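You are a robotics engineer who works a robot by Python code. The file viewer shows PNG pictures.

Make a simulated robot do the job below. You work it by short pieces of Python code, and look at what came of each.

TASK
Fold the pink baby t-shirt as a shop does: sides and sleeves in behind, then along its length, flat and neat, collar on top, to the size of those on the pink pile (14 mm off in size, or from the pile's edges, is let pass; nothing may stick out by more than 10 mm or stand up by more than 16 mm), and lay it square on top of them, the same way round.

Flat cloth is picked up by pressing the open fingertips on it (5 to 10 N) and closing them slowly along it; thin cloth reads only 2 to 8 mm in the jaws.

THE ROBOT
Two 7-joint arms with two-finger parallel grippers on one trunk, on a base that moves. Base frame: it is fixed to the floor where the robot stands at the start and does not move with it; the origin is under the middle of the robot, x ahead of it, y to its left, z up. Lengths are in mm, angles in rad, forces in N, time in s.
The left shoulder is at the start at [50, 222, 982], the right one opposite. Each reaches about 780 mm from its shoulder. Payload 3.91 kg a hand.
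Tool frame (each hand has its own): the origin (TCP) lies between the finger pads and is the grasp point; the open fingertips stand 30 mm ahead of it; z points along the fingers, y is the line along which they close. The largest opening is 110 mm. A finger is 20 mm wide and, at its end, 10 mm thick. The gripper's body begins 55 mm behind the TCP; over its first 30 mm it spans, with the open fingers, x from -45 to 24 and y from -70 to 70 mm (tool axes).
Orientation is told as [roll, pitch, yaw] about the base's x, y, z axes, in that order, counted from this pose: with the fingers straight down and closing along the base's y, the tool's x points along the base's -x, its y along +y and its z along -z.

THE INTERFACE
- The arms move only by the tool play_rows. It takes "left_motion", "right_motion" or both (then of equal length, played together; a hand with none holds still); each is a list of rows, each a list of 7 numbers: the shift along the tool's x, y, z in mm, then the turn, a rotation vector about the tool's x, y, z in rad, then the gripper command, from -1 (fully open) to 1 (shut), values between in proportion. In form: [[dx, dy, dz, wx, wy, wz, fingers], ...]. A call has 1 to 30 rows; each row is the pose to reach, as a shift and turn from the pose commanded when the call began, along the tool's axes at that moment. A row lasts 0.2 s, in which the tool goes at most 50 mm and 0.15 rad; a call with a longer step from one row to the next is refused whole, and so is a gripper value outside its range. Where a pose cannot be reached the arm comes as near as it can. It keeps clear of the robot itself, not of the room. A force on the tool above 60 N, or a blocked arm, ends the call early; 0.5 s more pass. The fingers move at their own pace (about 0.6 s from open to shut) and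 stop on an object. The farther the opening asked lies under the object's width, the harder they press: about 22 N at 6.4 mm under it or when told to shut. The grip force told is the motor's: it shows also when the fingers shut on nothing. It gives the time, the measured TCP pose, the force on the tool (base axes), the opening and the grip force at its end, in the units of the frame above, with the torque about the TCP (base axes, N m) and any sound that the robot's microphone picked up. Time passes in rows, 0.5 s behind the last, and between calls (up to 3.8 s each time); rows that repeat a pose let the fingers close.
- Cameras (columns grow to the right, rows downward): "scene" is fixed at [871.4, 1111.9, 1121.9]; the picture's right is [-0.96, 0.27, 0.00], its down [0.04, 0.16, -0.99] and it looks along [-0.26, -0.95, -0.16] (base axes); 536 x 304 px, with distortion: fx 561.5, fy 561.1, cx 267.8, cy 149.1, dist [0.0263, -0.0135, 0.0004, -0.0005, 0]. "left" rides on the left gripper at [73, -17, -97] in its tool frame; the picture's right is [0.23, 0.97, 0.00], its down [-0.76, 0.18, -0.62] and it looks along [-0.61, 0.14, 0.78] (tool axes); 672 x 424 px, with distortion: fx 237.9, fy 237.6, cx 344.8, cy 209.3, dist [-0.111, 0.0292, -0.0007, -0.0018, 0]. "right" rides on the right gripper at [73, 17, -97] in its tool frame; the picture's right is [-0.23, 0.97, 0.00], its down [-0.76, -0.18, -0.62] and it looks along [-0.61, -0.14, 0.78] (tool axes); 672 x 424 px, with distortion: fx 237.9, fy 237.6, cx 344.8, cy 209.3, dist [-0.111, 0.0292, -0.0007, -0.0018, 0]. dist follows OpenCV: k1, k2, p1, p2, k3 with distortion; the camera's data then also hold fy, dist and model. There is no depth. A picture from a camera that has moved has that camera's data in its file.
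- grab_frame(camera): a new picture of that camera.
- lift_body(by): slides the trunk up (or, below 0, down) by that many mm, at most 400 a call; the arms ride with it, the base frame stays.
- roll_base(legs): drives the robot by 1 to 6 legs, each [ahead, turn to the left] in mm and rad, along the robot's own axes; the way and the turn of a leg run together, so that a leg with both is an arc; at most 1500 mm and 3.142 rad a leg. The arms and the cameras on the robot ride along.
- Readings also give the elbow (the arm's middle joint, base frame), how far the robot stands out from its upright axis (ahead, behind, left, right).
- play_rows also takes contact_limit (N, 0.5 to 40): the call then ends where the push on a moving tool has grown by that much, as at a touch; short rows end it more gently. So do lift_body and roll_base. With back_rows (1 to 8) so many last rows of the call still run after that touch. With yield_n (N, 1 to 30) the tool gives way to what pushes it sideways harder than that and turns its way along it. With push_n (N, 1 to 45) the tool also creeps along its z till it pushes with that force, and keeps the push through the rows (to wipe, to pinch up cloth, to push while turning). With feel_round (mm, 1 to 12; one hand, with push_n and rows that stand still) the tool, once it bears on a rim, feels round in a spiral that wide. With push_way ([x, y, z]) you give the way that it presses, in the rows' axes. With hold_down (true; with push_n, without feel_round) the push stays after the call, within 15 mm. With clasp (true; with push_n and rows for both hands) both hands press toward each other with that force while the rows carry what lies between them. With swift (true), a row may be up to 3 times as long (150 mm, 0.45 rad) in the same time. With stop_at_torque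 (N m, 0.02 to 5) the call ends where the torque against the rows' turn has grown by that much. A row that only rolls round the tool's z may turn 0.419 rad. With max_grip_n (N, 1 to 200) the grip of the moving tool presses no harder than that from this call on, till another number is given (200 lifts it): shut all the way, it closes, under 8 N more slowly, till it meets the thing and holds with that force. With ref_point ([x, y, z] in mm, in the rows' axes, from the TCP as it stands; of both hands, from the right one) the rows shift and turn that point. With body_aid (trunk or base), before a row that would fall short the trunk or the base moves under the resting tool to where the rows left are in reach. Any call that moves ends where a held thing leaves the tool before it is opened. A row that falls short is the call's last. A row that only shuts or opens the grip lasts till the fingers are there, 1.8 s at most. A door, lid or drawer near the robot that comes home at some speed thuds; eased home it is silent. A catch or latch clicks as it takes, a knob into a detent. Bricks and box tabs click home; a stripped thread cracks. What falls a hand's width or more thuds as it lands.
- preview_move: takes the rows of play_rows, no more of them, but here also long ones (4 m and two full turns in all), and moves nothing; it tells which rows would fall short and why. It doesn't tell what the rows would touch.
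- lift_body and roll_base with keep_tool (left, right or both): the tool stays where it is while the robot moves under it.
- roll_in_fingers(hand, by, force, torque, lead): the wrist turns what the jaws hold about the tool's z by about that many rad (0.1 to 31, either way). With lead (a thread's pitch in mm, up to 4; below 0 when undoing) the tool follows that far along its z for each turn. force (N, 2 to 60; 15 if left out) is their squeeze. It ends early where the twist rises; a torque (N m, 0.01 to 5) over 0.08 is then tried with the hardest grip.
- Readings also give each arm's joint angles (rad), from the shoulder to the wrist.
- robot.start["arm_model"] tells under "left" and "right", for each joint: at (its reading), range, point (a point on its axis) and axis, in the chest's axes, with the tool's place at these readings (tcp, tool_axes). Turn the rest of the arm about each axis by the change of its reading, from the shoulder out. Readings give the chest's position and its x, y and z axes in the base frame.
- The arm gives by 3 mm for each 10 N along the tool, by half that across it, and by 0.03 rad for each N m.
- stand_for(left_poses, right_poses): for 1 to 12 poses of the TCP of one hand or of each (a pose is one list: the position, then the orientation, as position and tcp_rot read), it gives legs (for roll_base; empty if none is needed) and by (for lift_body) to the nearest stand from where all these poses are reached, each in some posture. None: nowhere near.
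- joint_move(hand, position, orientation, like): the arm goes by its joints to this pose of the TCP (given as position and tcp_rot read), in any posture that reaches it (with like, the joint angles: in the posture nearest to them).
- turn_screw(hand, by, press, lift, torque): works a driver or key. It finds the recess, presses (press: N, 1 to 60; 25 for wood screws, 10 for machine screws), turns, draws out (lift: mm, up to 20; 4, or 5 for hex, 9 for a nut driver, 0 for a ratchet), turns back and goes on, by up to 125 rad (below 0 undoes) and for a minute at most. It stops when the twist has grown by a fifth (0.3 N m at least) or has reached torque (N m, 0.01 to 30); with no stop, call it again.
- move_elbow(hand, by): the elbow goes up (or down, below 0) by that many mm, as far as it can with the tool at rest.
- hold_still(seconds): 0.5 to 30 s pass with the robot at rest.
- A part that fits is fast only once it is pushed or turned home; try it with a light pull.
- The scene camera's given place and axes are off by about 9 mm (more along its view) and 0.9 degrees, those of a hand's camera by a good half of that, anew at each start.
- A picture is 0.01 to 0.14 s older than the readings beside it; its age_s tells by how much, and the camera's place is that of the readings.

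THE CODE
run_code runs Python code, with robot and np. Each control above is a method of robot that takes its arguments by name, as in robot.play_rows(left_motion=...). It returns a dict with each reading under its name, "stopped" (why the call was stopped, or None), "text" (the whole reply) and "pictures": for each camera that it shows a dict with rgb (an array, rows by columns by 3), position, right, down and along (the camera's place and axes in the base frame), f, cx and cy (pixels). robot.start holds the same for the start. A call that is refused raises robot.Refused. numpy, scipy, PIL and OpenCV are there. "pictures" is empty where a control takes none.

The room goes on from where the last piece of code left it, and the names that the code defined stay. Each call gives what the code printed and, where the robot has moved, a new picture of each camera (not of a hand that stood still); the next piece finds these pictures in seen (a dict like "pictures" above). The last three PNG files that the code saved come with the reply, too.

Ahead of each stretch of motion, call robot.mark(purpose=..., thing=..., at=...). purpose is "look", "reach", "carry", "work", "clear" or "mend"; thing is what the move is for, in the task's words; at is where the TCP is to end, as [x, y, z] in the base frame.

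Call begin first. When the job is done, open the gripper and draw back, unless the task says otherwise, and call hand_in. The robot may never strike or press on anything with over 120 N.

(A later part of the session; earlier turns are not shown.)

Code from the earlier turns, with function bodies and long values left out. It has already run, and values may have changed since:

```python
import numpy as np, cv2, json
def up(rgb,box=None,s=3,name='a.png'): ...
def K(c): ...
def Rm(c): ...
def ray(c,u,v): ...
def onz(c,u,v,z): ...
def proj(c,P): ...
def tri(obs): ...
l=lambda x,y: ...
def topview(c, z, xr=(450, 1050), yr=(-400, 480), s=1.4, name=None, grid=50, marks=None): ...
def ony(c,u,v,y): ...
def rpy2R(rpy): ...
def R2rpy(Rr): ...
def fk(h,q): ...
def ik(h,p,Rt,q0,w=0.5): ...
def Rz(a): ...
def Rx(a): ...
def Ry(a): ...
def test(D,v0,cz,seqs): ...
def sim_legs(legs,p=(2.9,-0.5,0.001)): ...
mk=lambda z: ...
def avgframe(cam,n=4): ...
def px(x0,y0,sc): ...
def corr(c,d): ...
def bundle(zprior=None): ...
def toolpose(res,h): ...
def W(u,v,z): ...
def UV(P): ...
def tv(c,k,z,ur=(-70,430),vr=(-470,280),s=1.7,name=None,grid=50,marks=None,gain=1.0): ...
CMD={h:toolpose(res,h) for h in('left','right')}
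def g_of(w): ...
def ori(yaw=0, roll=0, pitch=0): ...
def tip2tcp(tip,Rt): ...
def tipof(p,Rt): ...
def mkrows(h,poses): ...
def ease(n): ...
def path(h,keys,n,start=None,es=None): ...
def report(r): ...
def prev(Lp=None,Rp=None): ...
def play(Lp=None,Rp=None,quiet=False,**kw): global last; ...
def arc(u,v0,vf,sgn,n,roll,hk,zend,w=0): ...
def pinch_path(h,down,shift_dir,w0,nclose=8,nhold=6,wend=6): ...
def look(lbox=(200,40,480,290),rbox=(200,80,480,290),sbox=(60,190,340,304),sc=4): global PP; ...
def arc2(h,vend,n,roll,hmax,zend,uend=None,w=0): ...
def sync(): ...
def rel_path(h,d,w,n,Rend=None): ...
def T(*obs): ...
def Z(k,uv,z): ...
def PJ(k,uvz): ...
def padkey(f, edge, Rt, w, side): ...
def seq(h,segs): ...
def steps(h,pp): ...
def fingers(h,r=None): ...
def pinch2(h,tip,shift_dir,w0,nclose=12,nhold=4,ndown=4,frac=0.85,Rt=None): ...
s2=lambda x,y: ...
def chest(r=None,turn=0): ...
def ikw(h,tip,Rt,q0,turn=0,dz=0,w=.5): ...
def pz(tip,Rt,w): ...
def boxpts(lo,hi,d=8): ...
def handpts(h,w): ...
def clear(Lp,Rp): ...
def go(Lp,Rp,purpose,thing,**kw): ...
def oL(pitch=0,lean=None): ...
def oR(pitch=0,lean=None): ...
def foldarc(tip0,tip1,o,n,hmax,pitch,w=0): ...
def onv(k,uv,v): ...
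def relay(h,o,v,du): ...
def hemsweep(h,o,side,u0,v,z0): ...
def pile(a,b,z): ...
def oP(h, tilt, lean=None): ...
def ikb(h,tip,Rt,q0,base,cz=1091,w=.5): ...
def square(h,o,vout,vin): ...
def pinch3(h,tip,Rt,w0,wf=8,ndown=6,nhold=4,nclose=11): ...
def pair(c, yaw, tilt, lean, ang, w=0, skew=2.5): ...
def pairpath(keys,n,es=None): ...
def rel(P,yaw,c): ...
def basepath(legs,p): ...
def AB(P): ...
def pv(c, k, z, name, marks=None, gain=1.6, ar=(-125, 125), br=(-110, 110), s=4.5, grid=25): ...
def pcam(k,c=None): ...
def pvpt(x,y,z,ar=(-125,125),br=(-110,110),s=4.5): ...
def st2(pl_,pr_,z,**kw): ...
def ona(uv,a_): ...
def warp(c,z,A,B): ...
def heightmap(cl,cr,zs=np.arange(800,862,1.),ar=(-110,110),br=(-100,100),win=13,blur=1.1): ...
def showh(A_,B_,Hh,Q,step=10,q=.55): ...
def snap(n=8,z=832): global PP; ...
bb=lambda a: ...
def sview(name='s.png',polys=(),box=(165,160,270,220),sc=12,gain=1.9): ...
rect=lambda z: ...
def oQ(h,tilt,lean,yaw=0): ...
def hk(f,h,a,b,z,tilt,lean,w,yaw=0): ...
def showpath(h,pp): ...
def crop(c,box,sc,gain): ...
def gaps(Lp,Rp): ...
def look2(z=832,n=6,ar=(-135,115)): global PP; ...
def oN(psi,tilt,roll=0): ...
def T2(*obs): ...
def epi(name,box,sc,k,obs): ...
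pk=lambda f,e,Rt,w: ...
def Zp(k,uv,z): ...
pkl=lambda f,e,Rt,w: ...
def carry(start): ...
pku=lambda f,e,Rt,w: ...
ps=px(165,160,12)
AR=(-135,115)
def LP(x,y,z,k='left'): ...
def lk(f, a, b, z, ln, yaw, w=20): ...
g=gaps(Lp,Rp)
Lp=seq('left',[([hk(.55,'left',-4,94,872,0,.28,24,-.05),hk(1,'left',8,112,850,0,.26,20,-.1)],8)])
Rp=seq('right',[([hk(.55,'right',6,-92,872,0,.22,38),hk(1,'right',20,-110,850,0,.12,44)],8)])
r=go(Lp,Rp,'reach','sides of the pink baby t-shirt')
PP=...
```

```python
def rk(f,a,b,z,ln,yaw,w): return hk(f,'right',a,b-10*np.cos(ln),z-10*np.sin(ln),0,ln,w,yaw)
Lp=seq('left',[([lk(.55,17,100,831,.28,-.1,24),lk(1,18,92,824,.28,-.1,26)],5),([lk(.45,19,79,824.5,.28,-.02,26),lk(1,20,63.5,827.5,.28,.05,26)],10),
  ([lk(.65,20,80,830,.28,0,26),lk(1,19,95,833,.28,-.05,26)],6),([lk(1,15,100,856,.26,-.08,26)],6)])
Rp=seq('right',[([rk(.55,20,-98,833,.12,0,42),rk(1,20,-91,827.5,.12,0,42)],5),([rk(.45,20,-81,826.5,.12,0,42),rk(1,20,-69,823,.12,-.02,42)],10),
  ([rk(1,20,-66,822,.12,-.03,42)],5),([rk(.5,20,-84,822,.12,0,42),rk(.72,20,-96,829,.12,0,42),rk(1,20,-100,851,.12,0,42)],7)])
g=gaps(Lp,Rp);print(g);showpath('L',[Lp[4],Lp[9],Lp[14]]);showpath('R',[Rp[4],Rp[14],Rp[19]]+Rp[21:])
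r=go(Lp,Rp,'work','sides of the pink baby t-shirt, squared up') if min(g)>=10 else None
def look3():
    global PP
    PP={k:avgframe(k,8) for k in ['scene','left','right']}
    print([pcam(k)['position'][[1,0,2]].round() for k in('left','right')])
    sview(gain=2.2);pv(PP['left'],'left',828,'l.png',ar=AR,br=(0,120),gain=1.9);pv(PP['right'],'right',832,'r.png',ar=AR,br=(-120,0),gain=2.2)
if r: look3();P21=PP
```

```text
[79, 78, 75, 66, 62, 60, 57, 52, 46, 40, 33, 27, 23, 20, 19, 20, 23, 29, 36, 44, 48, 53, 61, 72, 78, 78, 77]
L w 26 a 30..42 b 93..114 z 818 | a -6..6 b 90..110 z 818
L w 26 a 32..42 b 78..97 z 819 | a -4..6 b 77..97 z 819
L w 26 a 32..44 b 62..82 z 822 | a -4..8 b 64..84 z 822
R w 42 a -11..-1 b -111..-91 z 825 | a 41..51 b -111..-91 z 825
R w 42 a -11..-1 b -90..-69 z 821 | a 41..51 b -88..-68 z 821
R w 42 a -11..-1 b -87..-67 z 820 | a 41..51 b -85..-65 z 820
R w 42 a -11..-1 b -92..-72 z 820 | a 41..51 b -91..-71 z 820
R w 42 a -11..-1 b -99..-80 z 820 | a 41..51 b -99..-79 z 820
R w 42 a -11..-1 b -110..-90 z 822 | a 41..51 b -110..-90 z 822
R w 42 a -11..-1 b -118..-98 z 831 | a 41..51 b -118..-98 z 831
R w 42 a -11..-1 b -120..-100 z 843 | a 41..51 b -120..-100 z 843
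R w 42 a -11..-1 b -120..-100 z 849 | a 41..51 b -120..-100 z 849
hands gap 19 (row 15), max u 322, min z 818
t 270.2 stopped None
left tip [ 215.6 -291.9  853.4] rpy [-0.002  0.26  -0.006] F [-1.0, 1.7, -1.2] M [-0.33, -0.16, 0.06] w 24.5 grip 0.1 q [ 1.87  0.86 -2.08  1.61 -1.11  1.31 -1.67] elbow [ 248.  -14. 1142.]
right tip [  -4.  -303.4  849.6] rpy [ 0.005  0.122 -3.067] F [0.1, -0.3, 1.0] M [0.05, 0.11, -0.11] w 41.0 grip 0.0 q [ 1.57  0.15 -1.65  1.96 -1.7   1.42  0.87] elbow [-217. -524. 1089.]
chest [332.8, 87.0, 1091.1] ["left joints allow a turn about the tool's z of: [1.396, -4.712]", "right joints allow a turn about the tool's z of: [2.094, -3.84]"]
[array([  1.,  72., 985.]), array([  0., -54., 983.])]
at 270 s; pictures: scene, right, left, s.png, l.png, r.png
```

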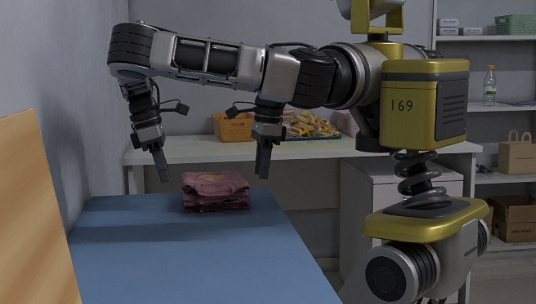

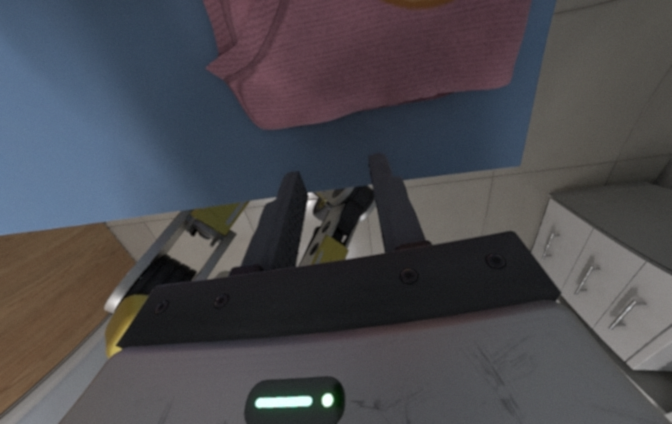

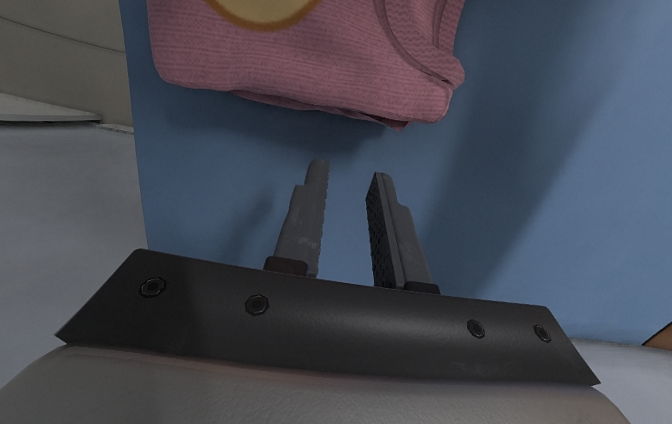

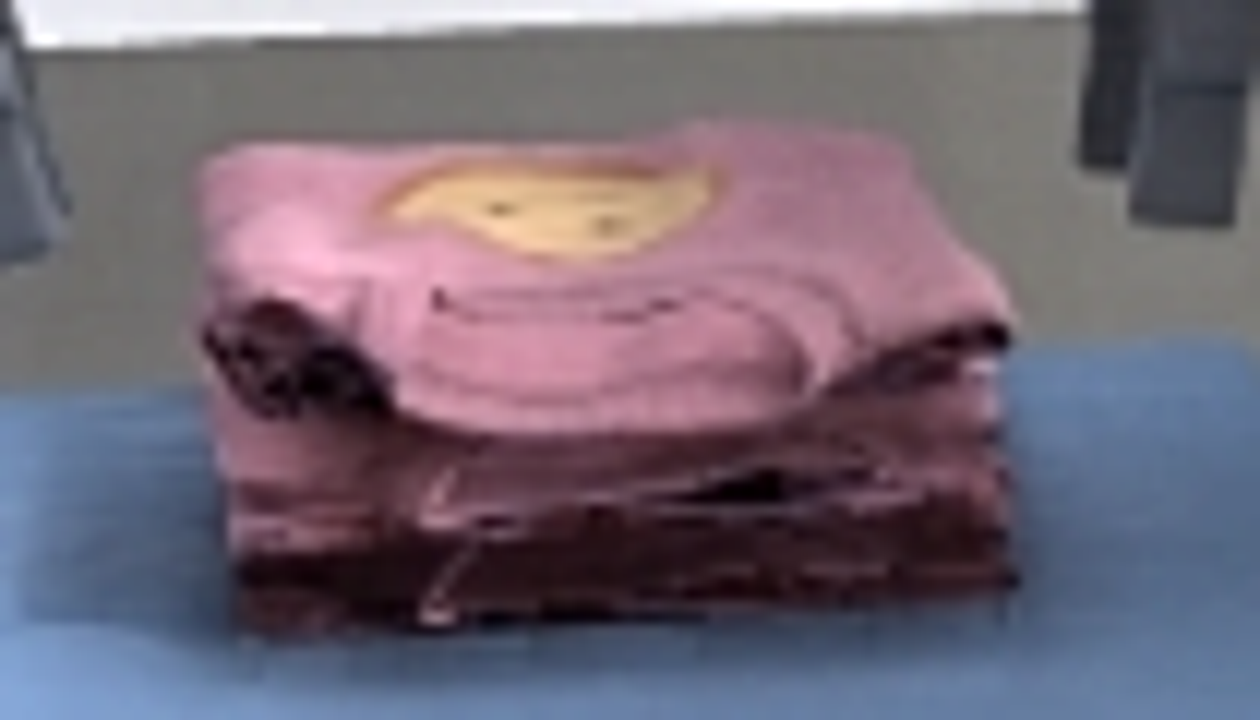

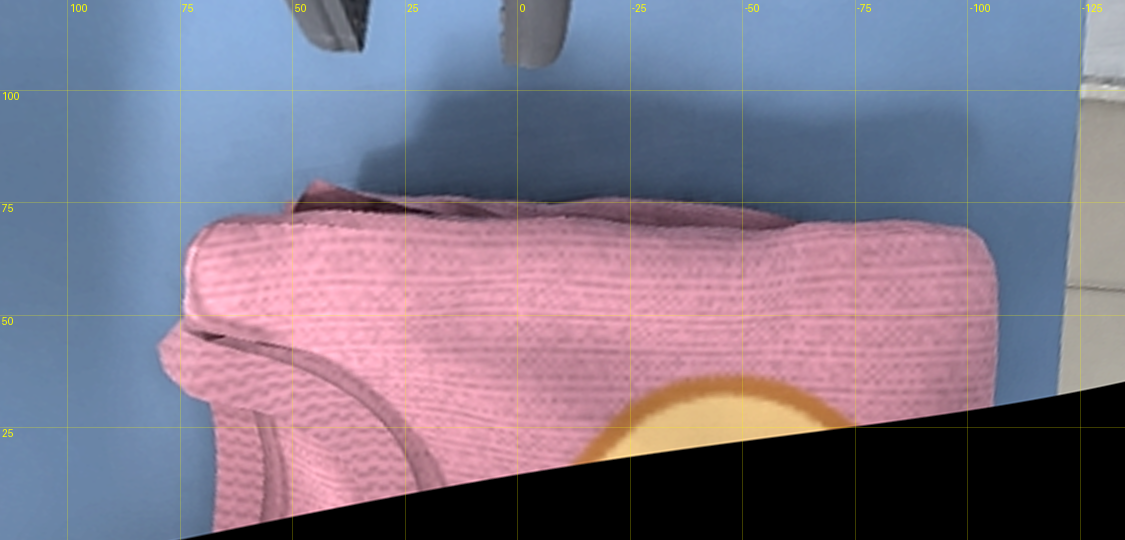

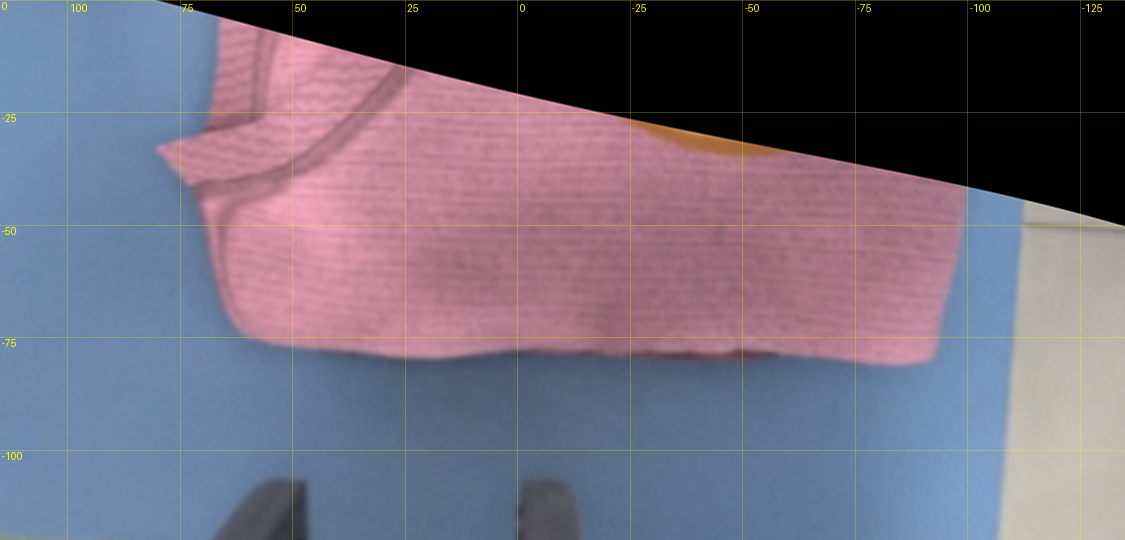

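```python
for nm,q,aa in (('far puff',(290,205),(0,20,40)),('far shoulder seam',(280,292),(65,72)),('near fold top',(760,122),(-60,-80)),('far fold top',(270,143),(-70,-85)),('mid fold',(560,146),(-85,))):
    print(nm,[ona(ps(*q),a).tolist() for a in aa])
Lp=seq('left',[([hk(.35,'left',16,100,874,0,.26,28,-.06),hk(1,'left',20,50,878,0,.2,30)],8)])
Rp=seq('right',[([hk(.35,'right',10,-106,872,0,.14,36),hk(1,'right',-62,-50,874,0.05,.18,22)],8)])
g=gaps(Lp,Rp);print(g)
r=go(Lp,Rp,'reach','top of the pink baby t-shirt') if min(g)>=10 else None
if r:
    look2(838,8);P22=PP
    A_,B_,Hh,Q=heightmap(pcam('left',P21['left']),pcam('left'),blur=.4,zs=np.arange(815,866,1.));showh(A_[:100],B_[:100],Hh[:100],Q[:100])
    A_,B_,Hh,Q=heightmap(pcam('right',P21['right']),pcam('right'),blur=.4,zs=np.arange(815,866,1.));showh(A_[100:],B_[100:],Hh[100:],Q[100:])
    A_,B_,Hh,Q=heightmap(pcam('left'),pcam('right'),zs=np.arange(815,866,1.));showh(A_[50:],B_[50:],Hh[50:],Q[50:])
```

```text
far puff [[0.0, 58.3, 852.3], [20.0, 59.8, 856.5], [40.0, 61.3, 860.8]]
far shoulder seam [[65.0, 65.6, 849.7], [72.0, 66.2, 851.3]]
near fold top [[-60.0, -43.1, 851.0], [-80.0, -46.1, 847.0]]
far fold top [[-70.0, 56.6, 850.8], [-85.0, 55.5, 847.8]]
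mid fold [[-85.0, -4.5, 843.4]]
[77, 74, 68, 54, 28, 19, 33, 26]
hands gap 19 (row 6), max u 316, min z 852
t 272.3 stopped None
left tip [ 155.8 -291.6  877.9] rpy [0.    0.199 0.073] F [-1.0, 1.6, -0.6] M [-0.27, -0.26, 0.09] w 30.6 grip 0.0 q [ 1.98  0.85 -2.09  1.87 -1.17  1.25 -1.33] elbow [ 243.  -12. 1167.]
right tip [  61.9 -381.3  873.8] rpy [-0.052  0.18  -3.074] F [-1.4, 1.1, -0.7] M [-0.04, -0.23, -0.15] w 21.9 grip 0.1 q [ 1.56  0.2  -1.57  1.65 -1.62  1.39  0.5 ] elbow [-230. -532. 1090.]
chest [332.8, 87.0, 1092.4] ["left joints allow a turn about the tool's z of: [1.745, -4.538]", "right joints allow a turn about the tool's z of: [2.443, -3.491]"]
[array([   2.,    5., 1006.]), array([ -90.,   -1., 1009.])]
  b\a  110  100   90   80   70   60   50   40   30   20   10    0  -10  -20  -30  -40  -50  -60  -70  -80  -90 -100
  100    .    .    .   51    .    .    .    .   23   27    .    .    .    .    .    .    .    .    .    .    .    .
   90    .    .    .    .    .    .    .    .   15    .    .    .    .    .    .    .    .    .    .    .    .    .
   80    .    .    .    .    .    .    .    .    .    .    .    .    .    .   24   23   23   44   45   47    .    .
   70    .    .    .    .    .    .    .    .    .    .    .    .    .    .   39    .   37   36   38   40   40   38
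   60    .    .    .   28    .    .    .    .    .    .    .    .    .    .    .    .    .   41    .   46    .   38
   50    .    .    .   36    .   49    .    .    .    .    .    .    .    .    .    .    .   41   44   45   45   38
   40    .    .    .   39   45   48    .   44   41    .   44   44    .   41   40   39   39   40    .   44   44   38
   30    .    .    .    .    .    .    .    .   38   38    .    .   44   43   41   39   38   38   37    .    .    .
   20    .    .    .   17   22   23   27    .   36   36   37    .    .    .    .    .    .    .    .    .    .    .
   10    .    .    .   15   22   23   25    .    .    .    .    .    .    .    .    .    .    .    .    .    .    .
  b\a  110  100   90   80   70   60   50   40   30   20   10    0  -10  -20  -30  -40  -50  -60  -70  -80  -90 -100
    0    .    .    .    .    .    .    .    .    .    .    .    .    .    .    .    .    .    .    .    .    .    .
  -10    .    .    .    .   24    .   29    .    .    .    .    .    .    .    .    .    .    .    .    .    .    .
  -20    .    .    .    .   25    .    .    .   46   38    .    .    .    .    .    .    .    .    .    .    .    .
  -30    .    .    .   35   35   34   37   40   48   41    .    .    .   41    .    .    .    .    .    .    .    .
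  -40    .    .    .   35   36   38   38   41   42   41    .    .    .    .    .   43   43    .    .    .    .    .
  -50    .    .    .    .   38   38   40   41    .    .    .    .    .    .    .    .    .    .    .    .    .    .
  -60    .    .    .    .   39   39   39    .    .    .    .   41    .    .    .    .    .    .    .    .    .    .
  -70    .    .    .    .   39   37   33   33   32   30   31   29    .    .    .    .   32    .    .    .   61   32
  -80    .    .    .    .    .   36   34   34   33   31   30   31    .    .    .    .   34   34    .    .   60   30
  -90    .    .    .    .    .    .    .    .    .    .    .    .    .    .    .    .    .    .    .    .   57   55
  b\a  110  100   90   80   70   60   50   40   30   20   10    0  -10  -20  -30  -40  -50  -60  -70  -80  -90 -100
   50    .   64    .    .    .    .    .    .    .    .    .    .    .    .    .    .    .    .    .    .    .    .
   40    .   65   58    .   45    .   52   49   45   43    .    .    .   38   36   28   41   42    .    .    .   36
   30   63    .   57   57   26    .   53    .   41   40    .    .   43   42   39   34   46   44   44    .    .   35
   20    .   65   55   22   24   27   28   33   38   38   38   41   41   42   41   43   39   41   43   44    .   35
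   10    .    .    .   21   24   25   26   30   60   37   37   39   39   40   42   42   40   39   41   42    .   34
    0    .    .    .   22   24   26   27   30   61   36   37   38   38   37   35   38   38   38   38   40   21   34
  -10   64    .    .   23   24   28   30    .   38   37   37   38   38   39   37   37   37   37   38   39    .    .
  -20   65    .    .   24    .    .   32    .   40   39    .    .   40   41   42   37   38   38   39   39    .    .
  -30    .    .    .   28   32   36   39   41   42   42    .    .    .   44   46   47   37   37    .    .    .    .
  -40    .    .    .   38   38   38   39   41   42    .    .    .    .    .    .    .    .    .    .    .    .    .
  -50    .    .    .    .   39   38   39   43    .    .    .    .    .    .    .    .    .    .    .    .    .    .
  -60    .    .    .    .   40    .    .    .    .    .    .    .    .    .    .    .    .    .    .    .    .    .
  -70    .    .    .    .    .    .    .    .    .    .    .    .    .    .    .    .    .    .    .    .    .    .
  -80    .    .    .    .    .    .    .    .    .    .    .    .    .    .    .    .    .    .    .    .    .    .
  -90    .    .    .    .    .    .    .    .    .    .    .    .    .    .    .    .    .    .    .    .    .    .
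at 272 s; pictures: scene, right, left, s.png, l.png, r.png
```

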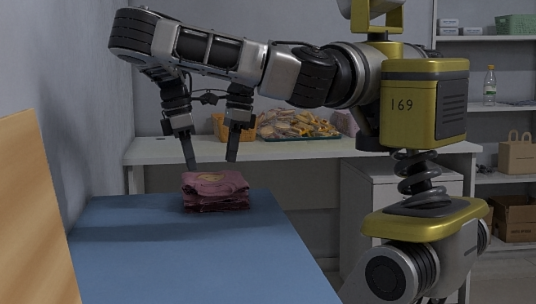

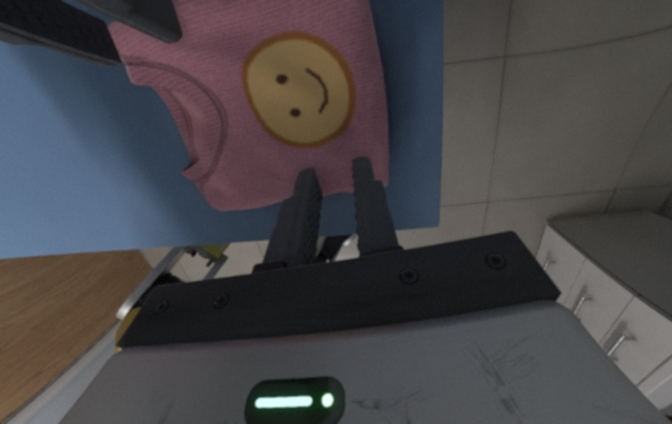

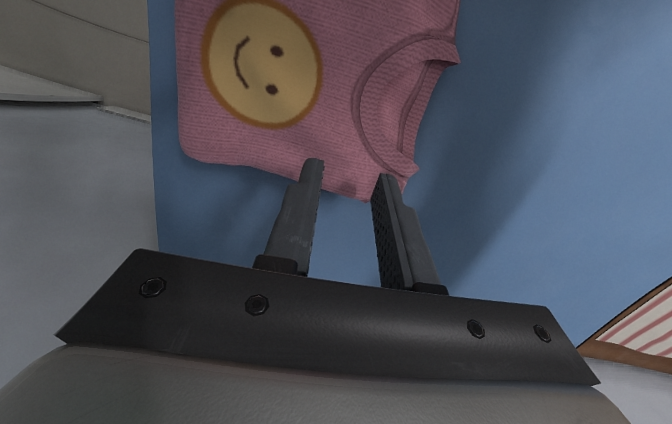

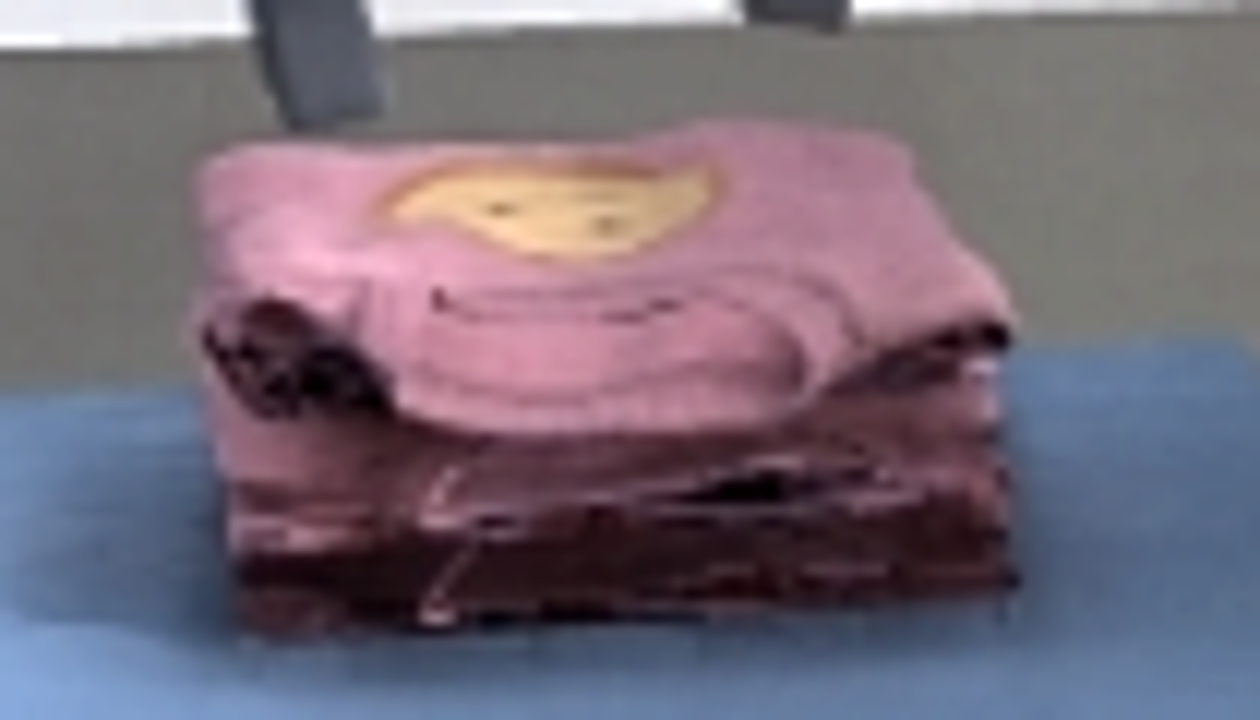

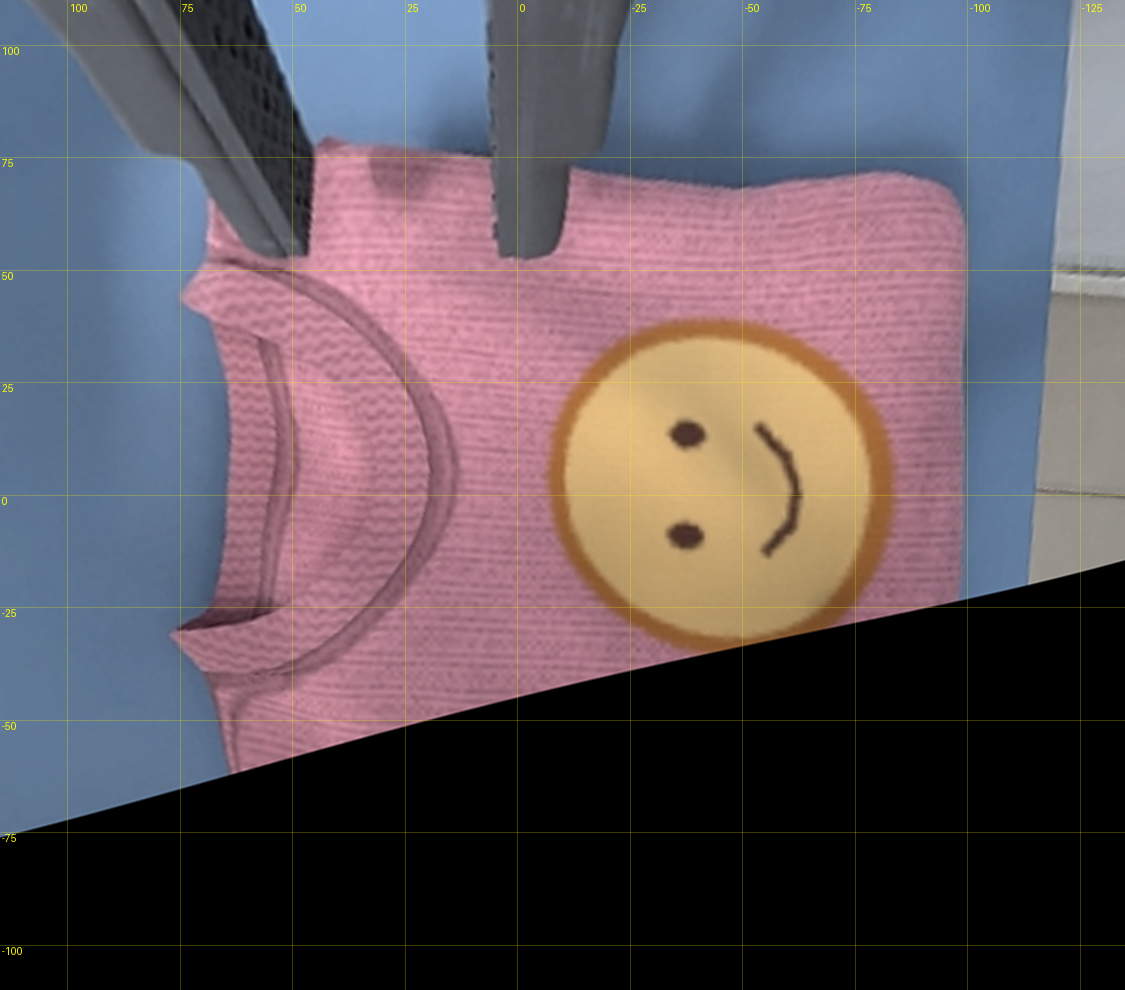

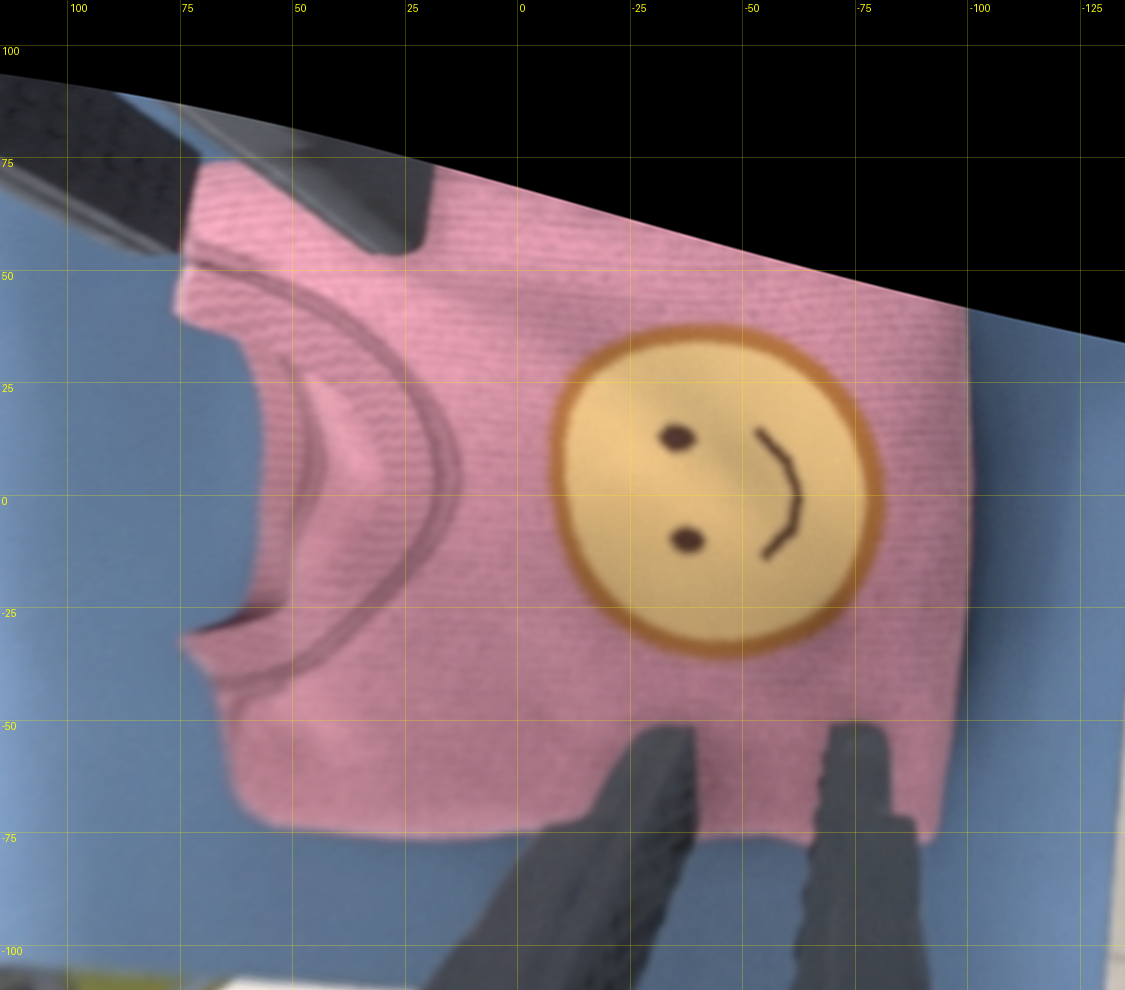

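```python
Lp=seq('left',[([hk(.45,'left',24,56,856,0,.14,30),hk(1,'left',24,53,824,0,.12,30)],7),([hk(1,'left',24,53,823.5,0,.12,30)],2),
   ([hk(.25,'left',23,54,858,0,.14,30),hk(.45,'left',-15,53,868,0,.14,26),hk(.72,'left',-62,52,858,0,.12,22),hk(1,'left',-65,51,826,0,.1,22)],12),([hk(1,'left',-65,51,825.5,0,.1,22)],2),
   ([hk(.45,'left',-64,53,860,0,.14,24),hk(1,'left',-25,88,880,0,.28,30)],7)])
Rp=seq('right',[([hk(.45,'right',-64,-52,854,0,.12,22),hk(1,'right',-64,-52,826,0,.1,22)],7),([hk(1,'right',-64,-52,825.5,0,.1,22)],2),
   ([hk(.35,'right',-64,-54,858,0,.14,22),hk(1,'right',-22,-92,882,0,.28,30)],8)]);Rp+=[Rp[-1]]*(len(Lp)-len(Rp))
g=gaps(Lp,Rp);print(g)
r=go(Lp,Rp,'work','top of the pink baby t-shirt, patted flat') if min(g)>=10 else None
if r:
    look2(832,8);P23=PP
```

```text
[25, 23, 18, 15, 13, 11, 11, 11, 11, 11, 13, 16, 22, 8, 4, 13, 21, 28, 36, 43, 45, 45, 46, 41, 31, 22, 28, 43, 60, 67]
at 272 s; pictures: none, as the robot has not moved
```

```python
Lp=seq('left',[([hk(.45,'left',24,56,856,0,.17,30),hk(1,'left',24,53,824.5,0,.15,30)],7),([hk(1,'left',24,53,824,0,.15,30)],2),
   ([hk(.25,'left',23,54,858,0,.2,30),hk(.47,'left',-15,55,868,0,.22,26),hk(.74,'left',-62,52,858,0,.14,22),hk(1,'left',-65,51,826,0,.1,22)],12),([hk(1,'left',-65,51,825.5,0,.1,22)],2),
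   ([hk(.45,'left',-64,53,860,0,.14,24),hk(1,'left',-25,88,880,0,.28,30)],7)])
Rp=seq('right',[([hk(.45,'right',-64,-52,854,0.03,.16,22),hk(1,'right',-64,-52,826.5,0.02,.14,22)],7),([hk(1,'right',-64,-52,826,0.02,.14,22)],1),
   ([hk(.4,'right',-64,-55,858,0,.2,22),hk(1,'right',-30,-94,882,0,.28,30)],7)]);Rp+=[Rp[-1]]*(len(Lp)-len(Rp))
g=gaps(Lp,Rp);print(g)
r=go(Lp,Rp,'work','top of the pink baby t-shirt, patted flat') if min(g)>=10 else None
if r:
    look2(832,8);P23=PP
```

```text
[27, 28, 28, 25, 22, 20, 19, 19, 20, 20, 27, 38, 27, 25, 30, 26, 24, 28, 37, 44, 46, 47, 47, 42, 32, 24, 29, 45, 62, 69]
hands gap 19 (row 7), max u 305, min z 823
t 278.6 stopped None
left tip [ 196.6 -333.1  880.3] rpy [0.    0.277 0.076] F [-0.9, 0.8, 0.7] M [-0.33, -0.35, 0.1] w 29.6 grip 0.0 q [ 1.89  0.74 -2.05  1.54 -1.04  1.32 -1.55] elbow [ 242.  -47. 1155.]
right tip [  15.7 -352.2  881.9] rpy [-0.002  0.279 -3.069] F [0.9, -0.1, 0.6] M [0.17, 0.1, 0.03] w 29.0 grip 0.1 q [ 1.58  0.31 -1.57  1.99 -1.75  1.36  0.74] elbow [-260. -549. 1094.]
chest [332.8, 87.0, 1091.3] ["left joints allow a turn about the tool's z of: [1.396, -4.712]", "right joints allow a turn about the tool's z of: [2.269, -3.665]"]
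[array([ -42.,   53., 1012.]), array([ -51.,  -59., 1023.])]
at 279 s; pictures: scene, right, left, s.png, l.png, r.png
```

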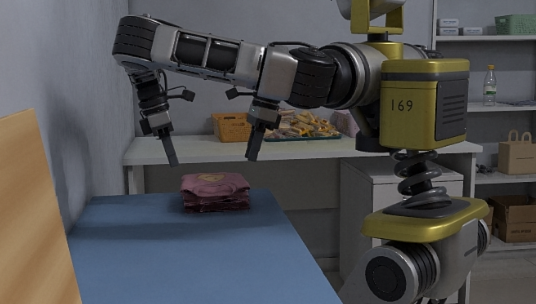

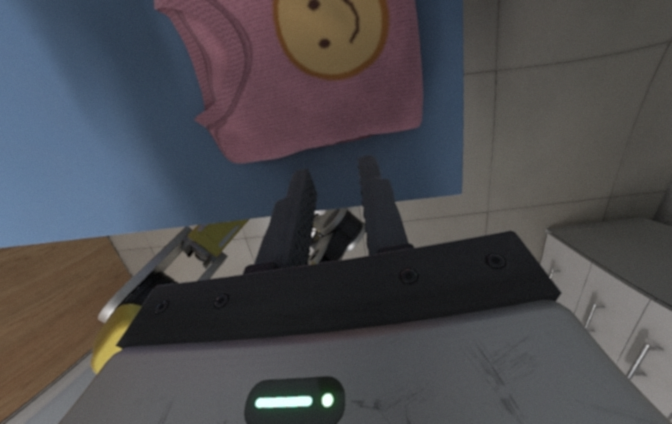

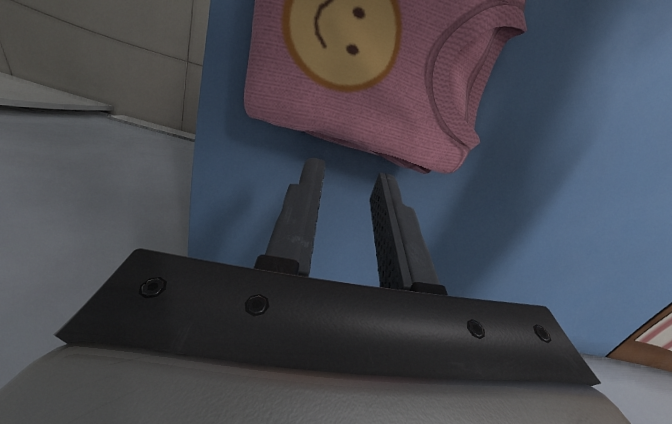

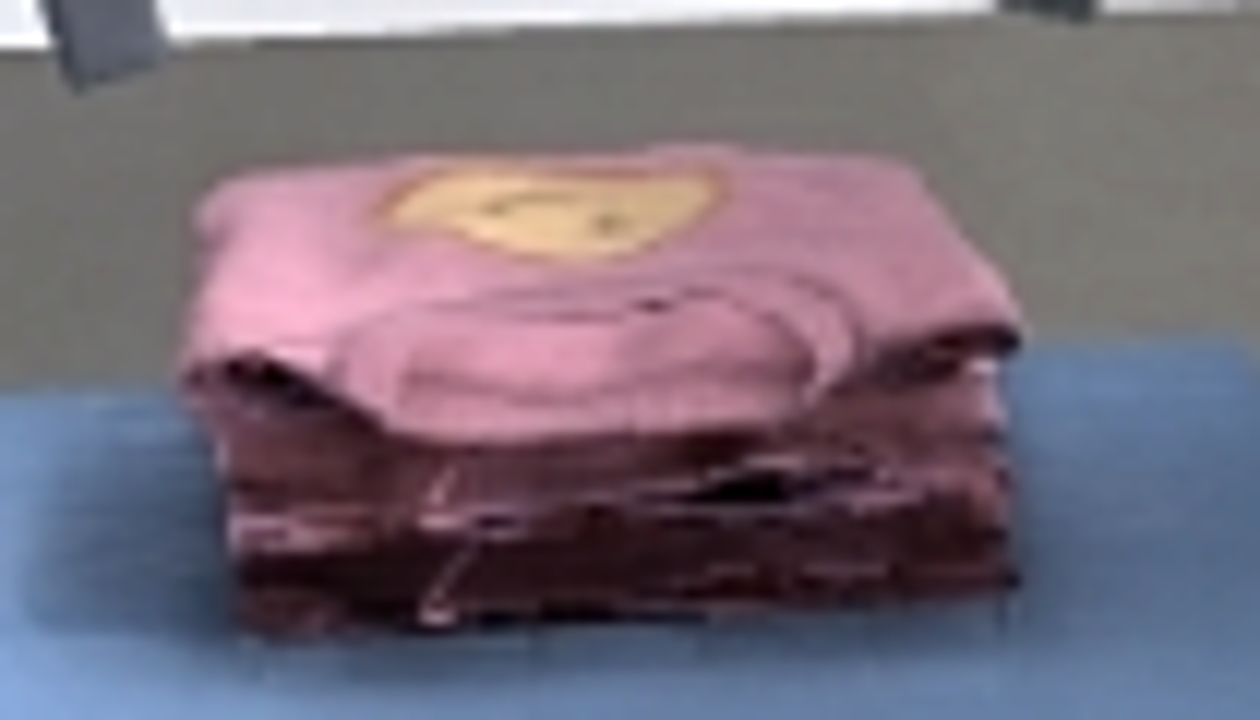

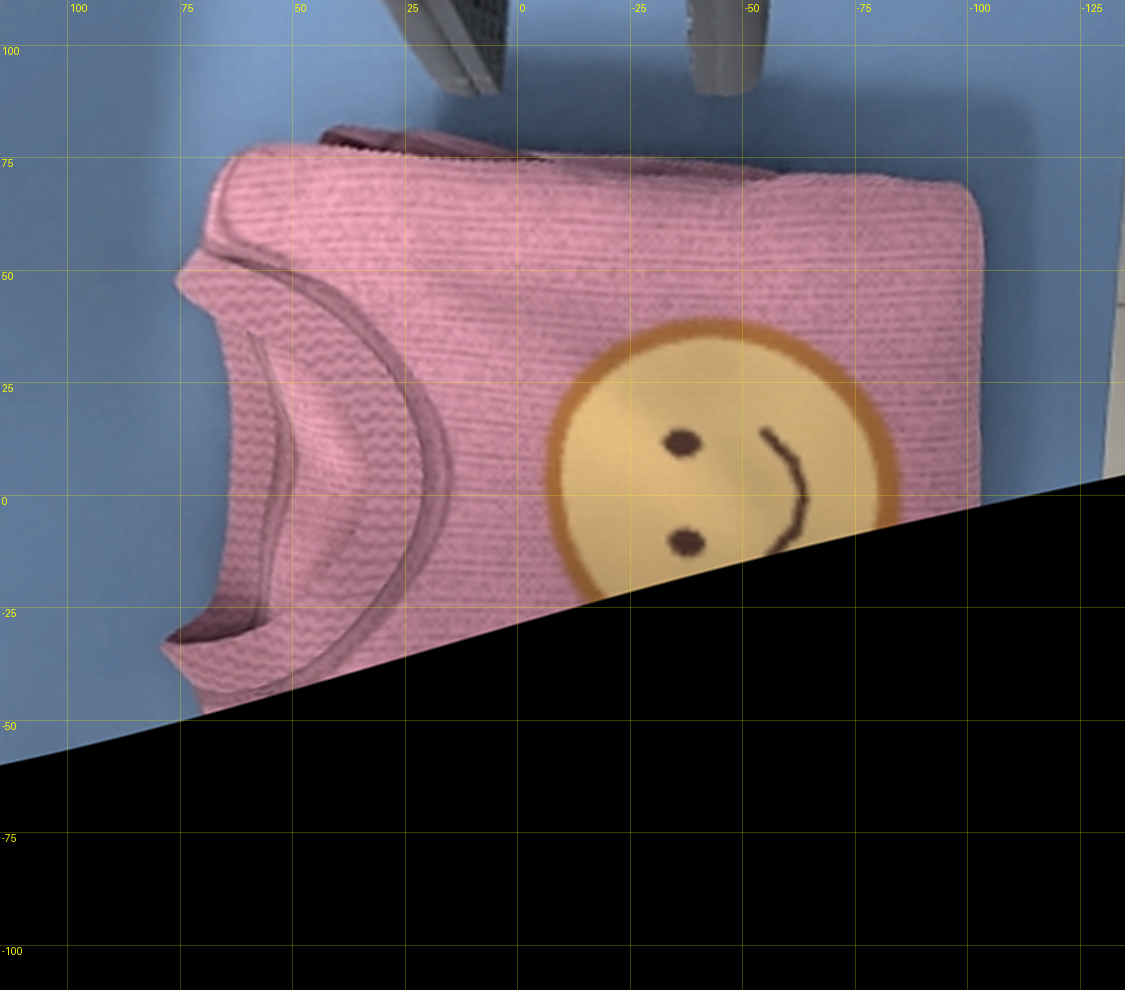

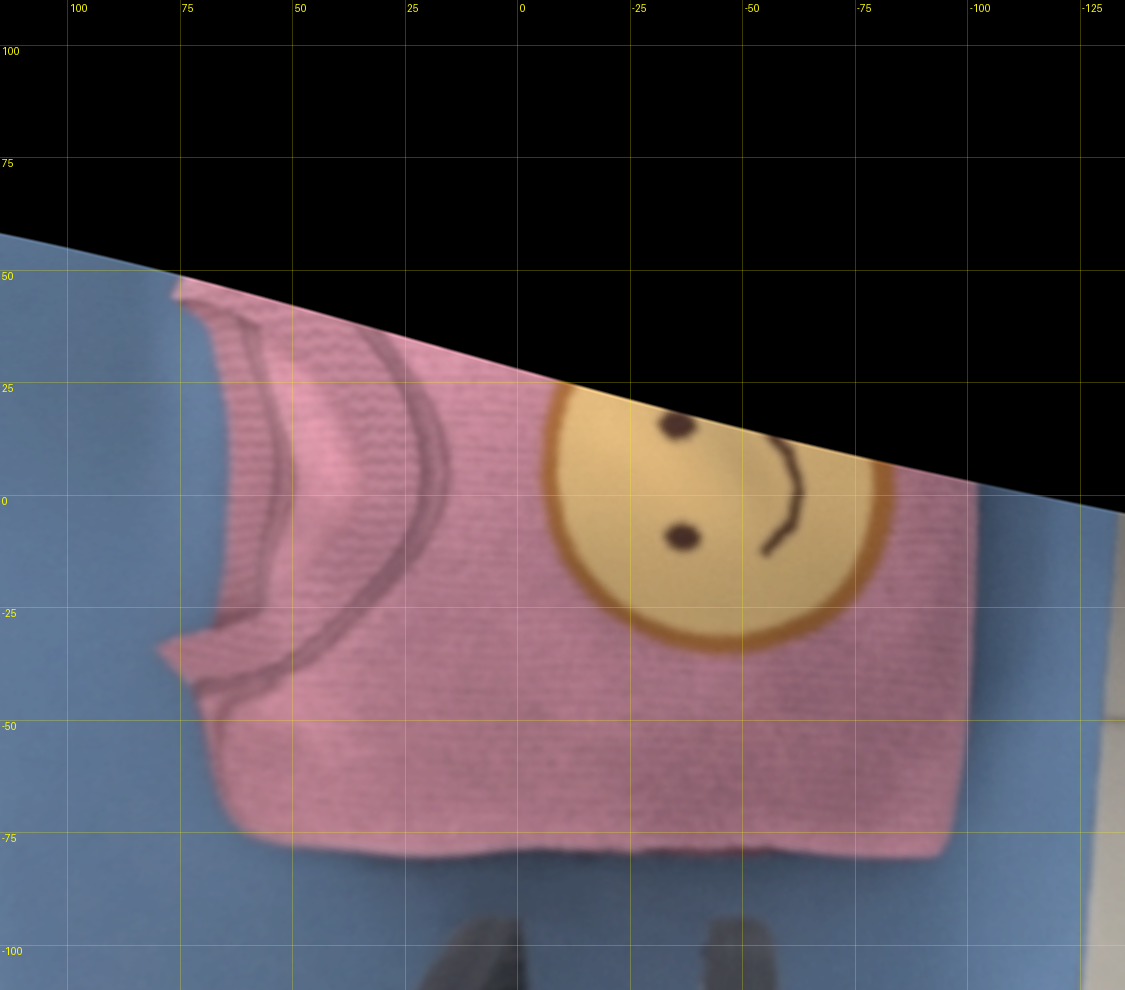

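```python
A_,B_,Hh,Q=heightmap(pcam('left'),pcam('right'),zs=np.arange(815,861,1.));showh(A_[50:150],B_[50:150],Hh[50:150],Q[50:150])
for nm,q,aa in (('near fold top',(700,146),(-50,-70,-85)),('far fold top',(300,166),(-70,-85)),('mid fold',(480,155),(-60,-85)),('face hump',(440,228),(-20,-5)),('near band',(770,275),(30,45))):
    print(nm,[ona(ps(*q),a).tolist() for a in aa])
for nm,pl_,pr_ in (('eye far',(682,442),(677,425)),('eye near',(686,542),(683,537)),('neck low',(453,470),(451,465)),('smile tip',(806,497),(801,490)),('face top',(546,470),(543,462)),('face bottom',(901,495),(895,490)),('near collar pt',(161,648),(155,649))):
    print(nm,*[np.round(x,1).tolist() for x in st2(pl_,pr_,832,ar=AR)])
sview(gain=2.0,polys=[([(a,76,z) for a in(60,-90)],'lime') for z in(813,)]+[([(-85,70,845),(-85,-78,845)],'yellow'),([(20,70,845),(20,-78,845)],'cyan')])
```

```text
b\a  110  100   90   80   70   60   50   40   30   20   10    0  -10  -20  -30  -40  -50  -60  -70  -80  -90 -100
   50    .   19   26    .    .    .    .    .    .    .    .    .    .    .    .    .    .    .    .    .    .    .
   40    .    .   28   30    .    .    .    .    .    .    .    .    .    .    .    .    .    .    .    .    .    .
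   30    .    .   19   15   21   26   30   35   34   33    .    .    .    .    .    .    .    .    .    .    .    .
   20    .    .   16   15   20   25   28   34   34   33   35   36   38    .    .    .    .    .    .    .    .    .
   10    .    .   20   18   31   21   26   28   28   33   34   35   41   40   38   38   34   32   26   18   15    .
    0    .    .    .   18   31   27   28   28   34   39   35   34   26   35   35   35   35   35   37   40   37   31
  -10    .    .   57   20   31   32   32   36   35   37   36   35   32   33   34   34   36   35    .    .    .    .
  -20    .    .    .    .   27   36   37   38   39   38   37   36   34   33    .    .    .    .    .    .    .    .
  -30    .    .    .    .   36   36   37   40   40   39    .    .    .    .    .    .    .    .    .    .    .    .
  -40    .    .    .   32   35   37   38    .    .    .    .    .    .    .    .    .    .    .    .    .    .    .
near fold top [[-50.0, -29.1, 848.8], [-70.0, -31.9, 844.7], [-85.0, -33.9, 841.6]]
far fold top [[-70.0, 50.7, 845.6], [-85.0, 49.5, 842.6]]
mid fold [[-60.0, 14.8, 847.7], [-85.0, 12.2, 842.6]]
face hump [[-20.0, 27.4, 841.6], [-5.0, 28.9, 844.8]]
near band [[30.0, -31.0, 838.9], [45.0, -28.8, 842.3]]
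eye far [-36.3, 13.2, 838.1] [[0.6, 0.1], [0.6, -0.2]]
eye near [-37.2, -9.8, 833.9] [[0.5, 0.1], [0.4, -0.1]]
neck low [14.0, 6.0, 833.8] [[0.3, 0.0], [0.3, -0.1]]
smile tip [-63.3, 0.3, 834.7] [[0.8, 0.1], [0.7, -0.3]]
face top [-6.6, 6.3, 834.9] [[0.4, 0.1], [0.4, -0.1]]
face bottom [-84.1, 0.6, 834.0] [[1.0, 0.2], [0.9, -0.4]]
near collar pt [80.0, -34.2, 831.8] [[0.9, 0.0], [0.7, -0.2]]
at 279 s; pictures: s.png
```

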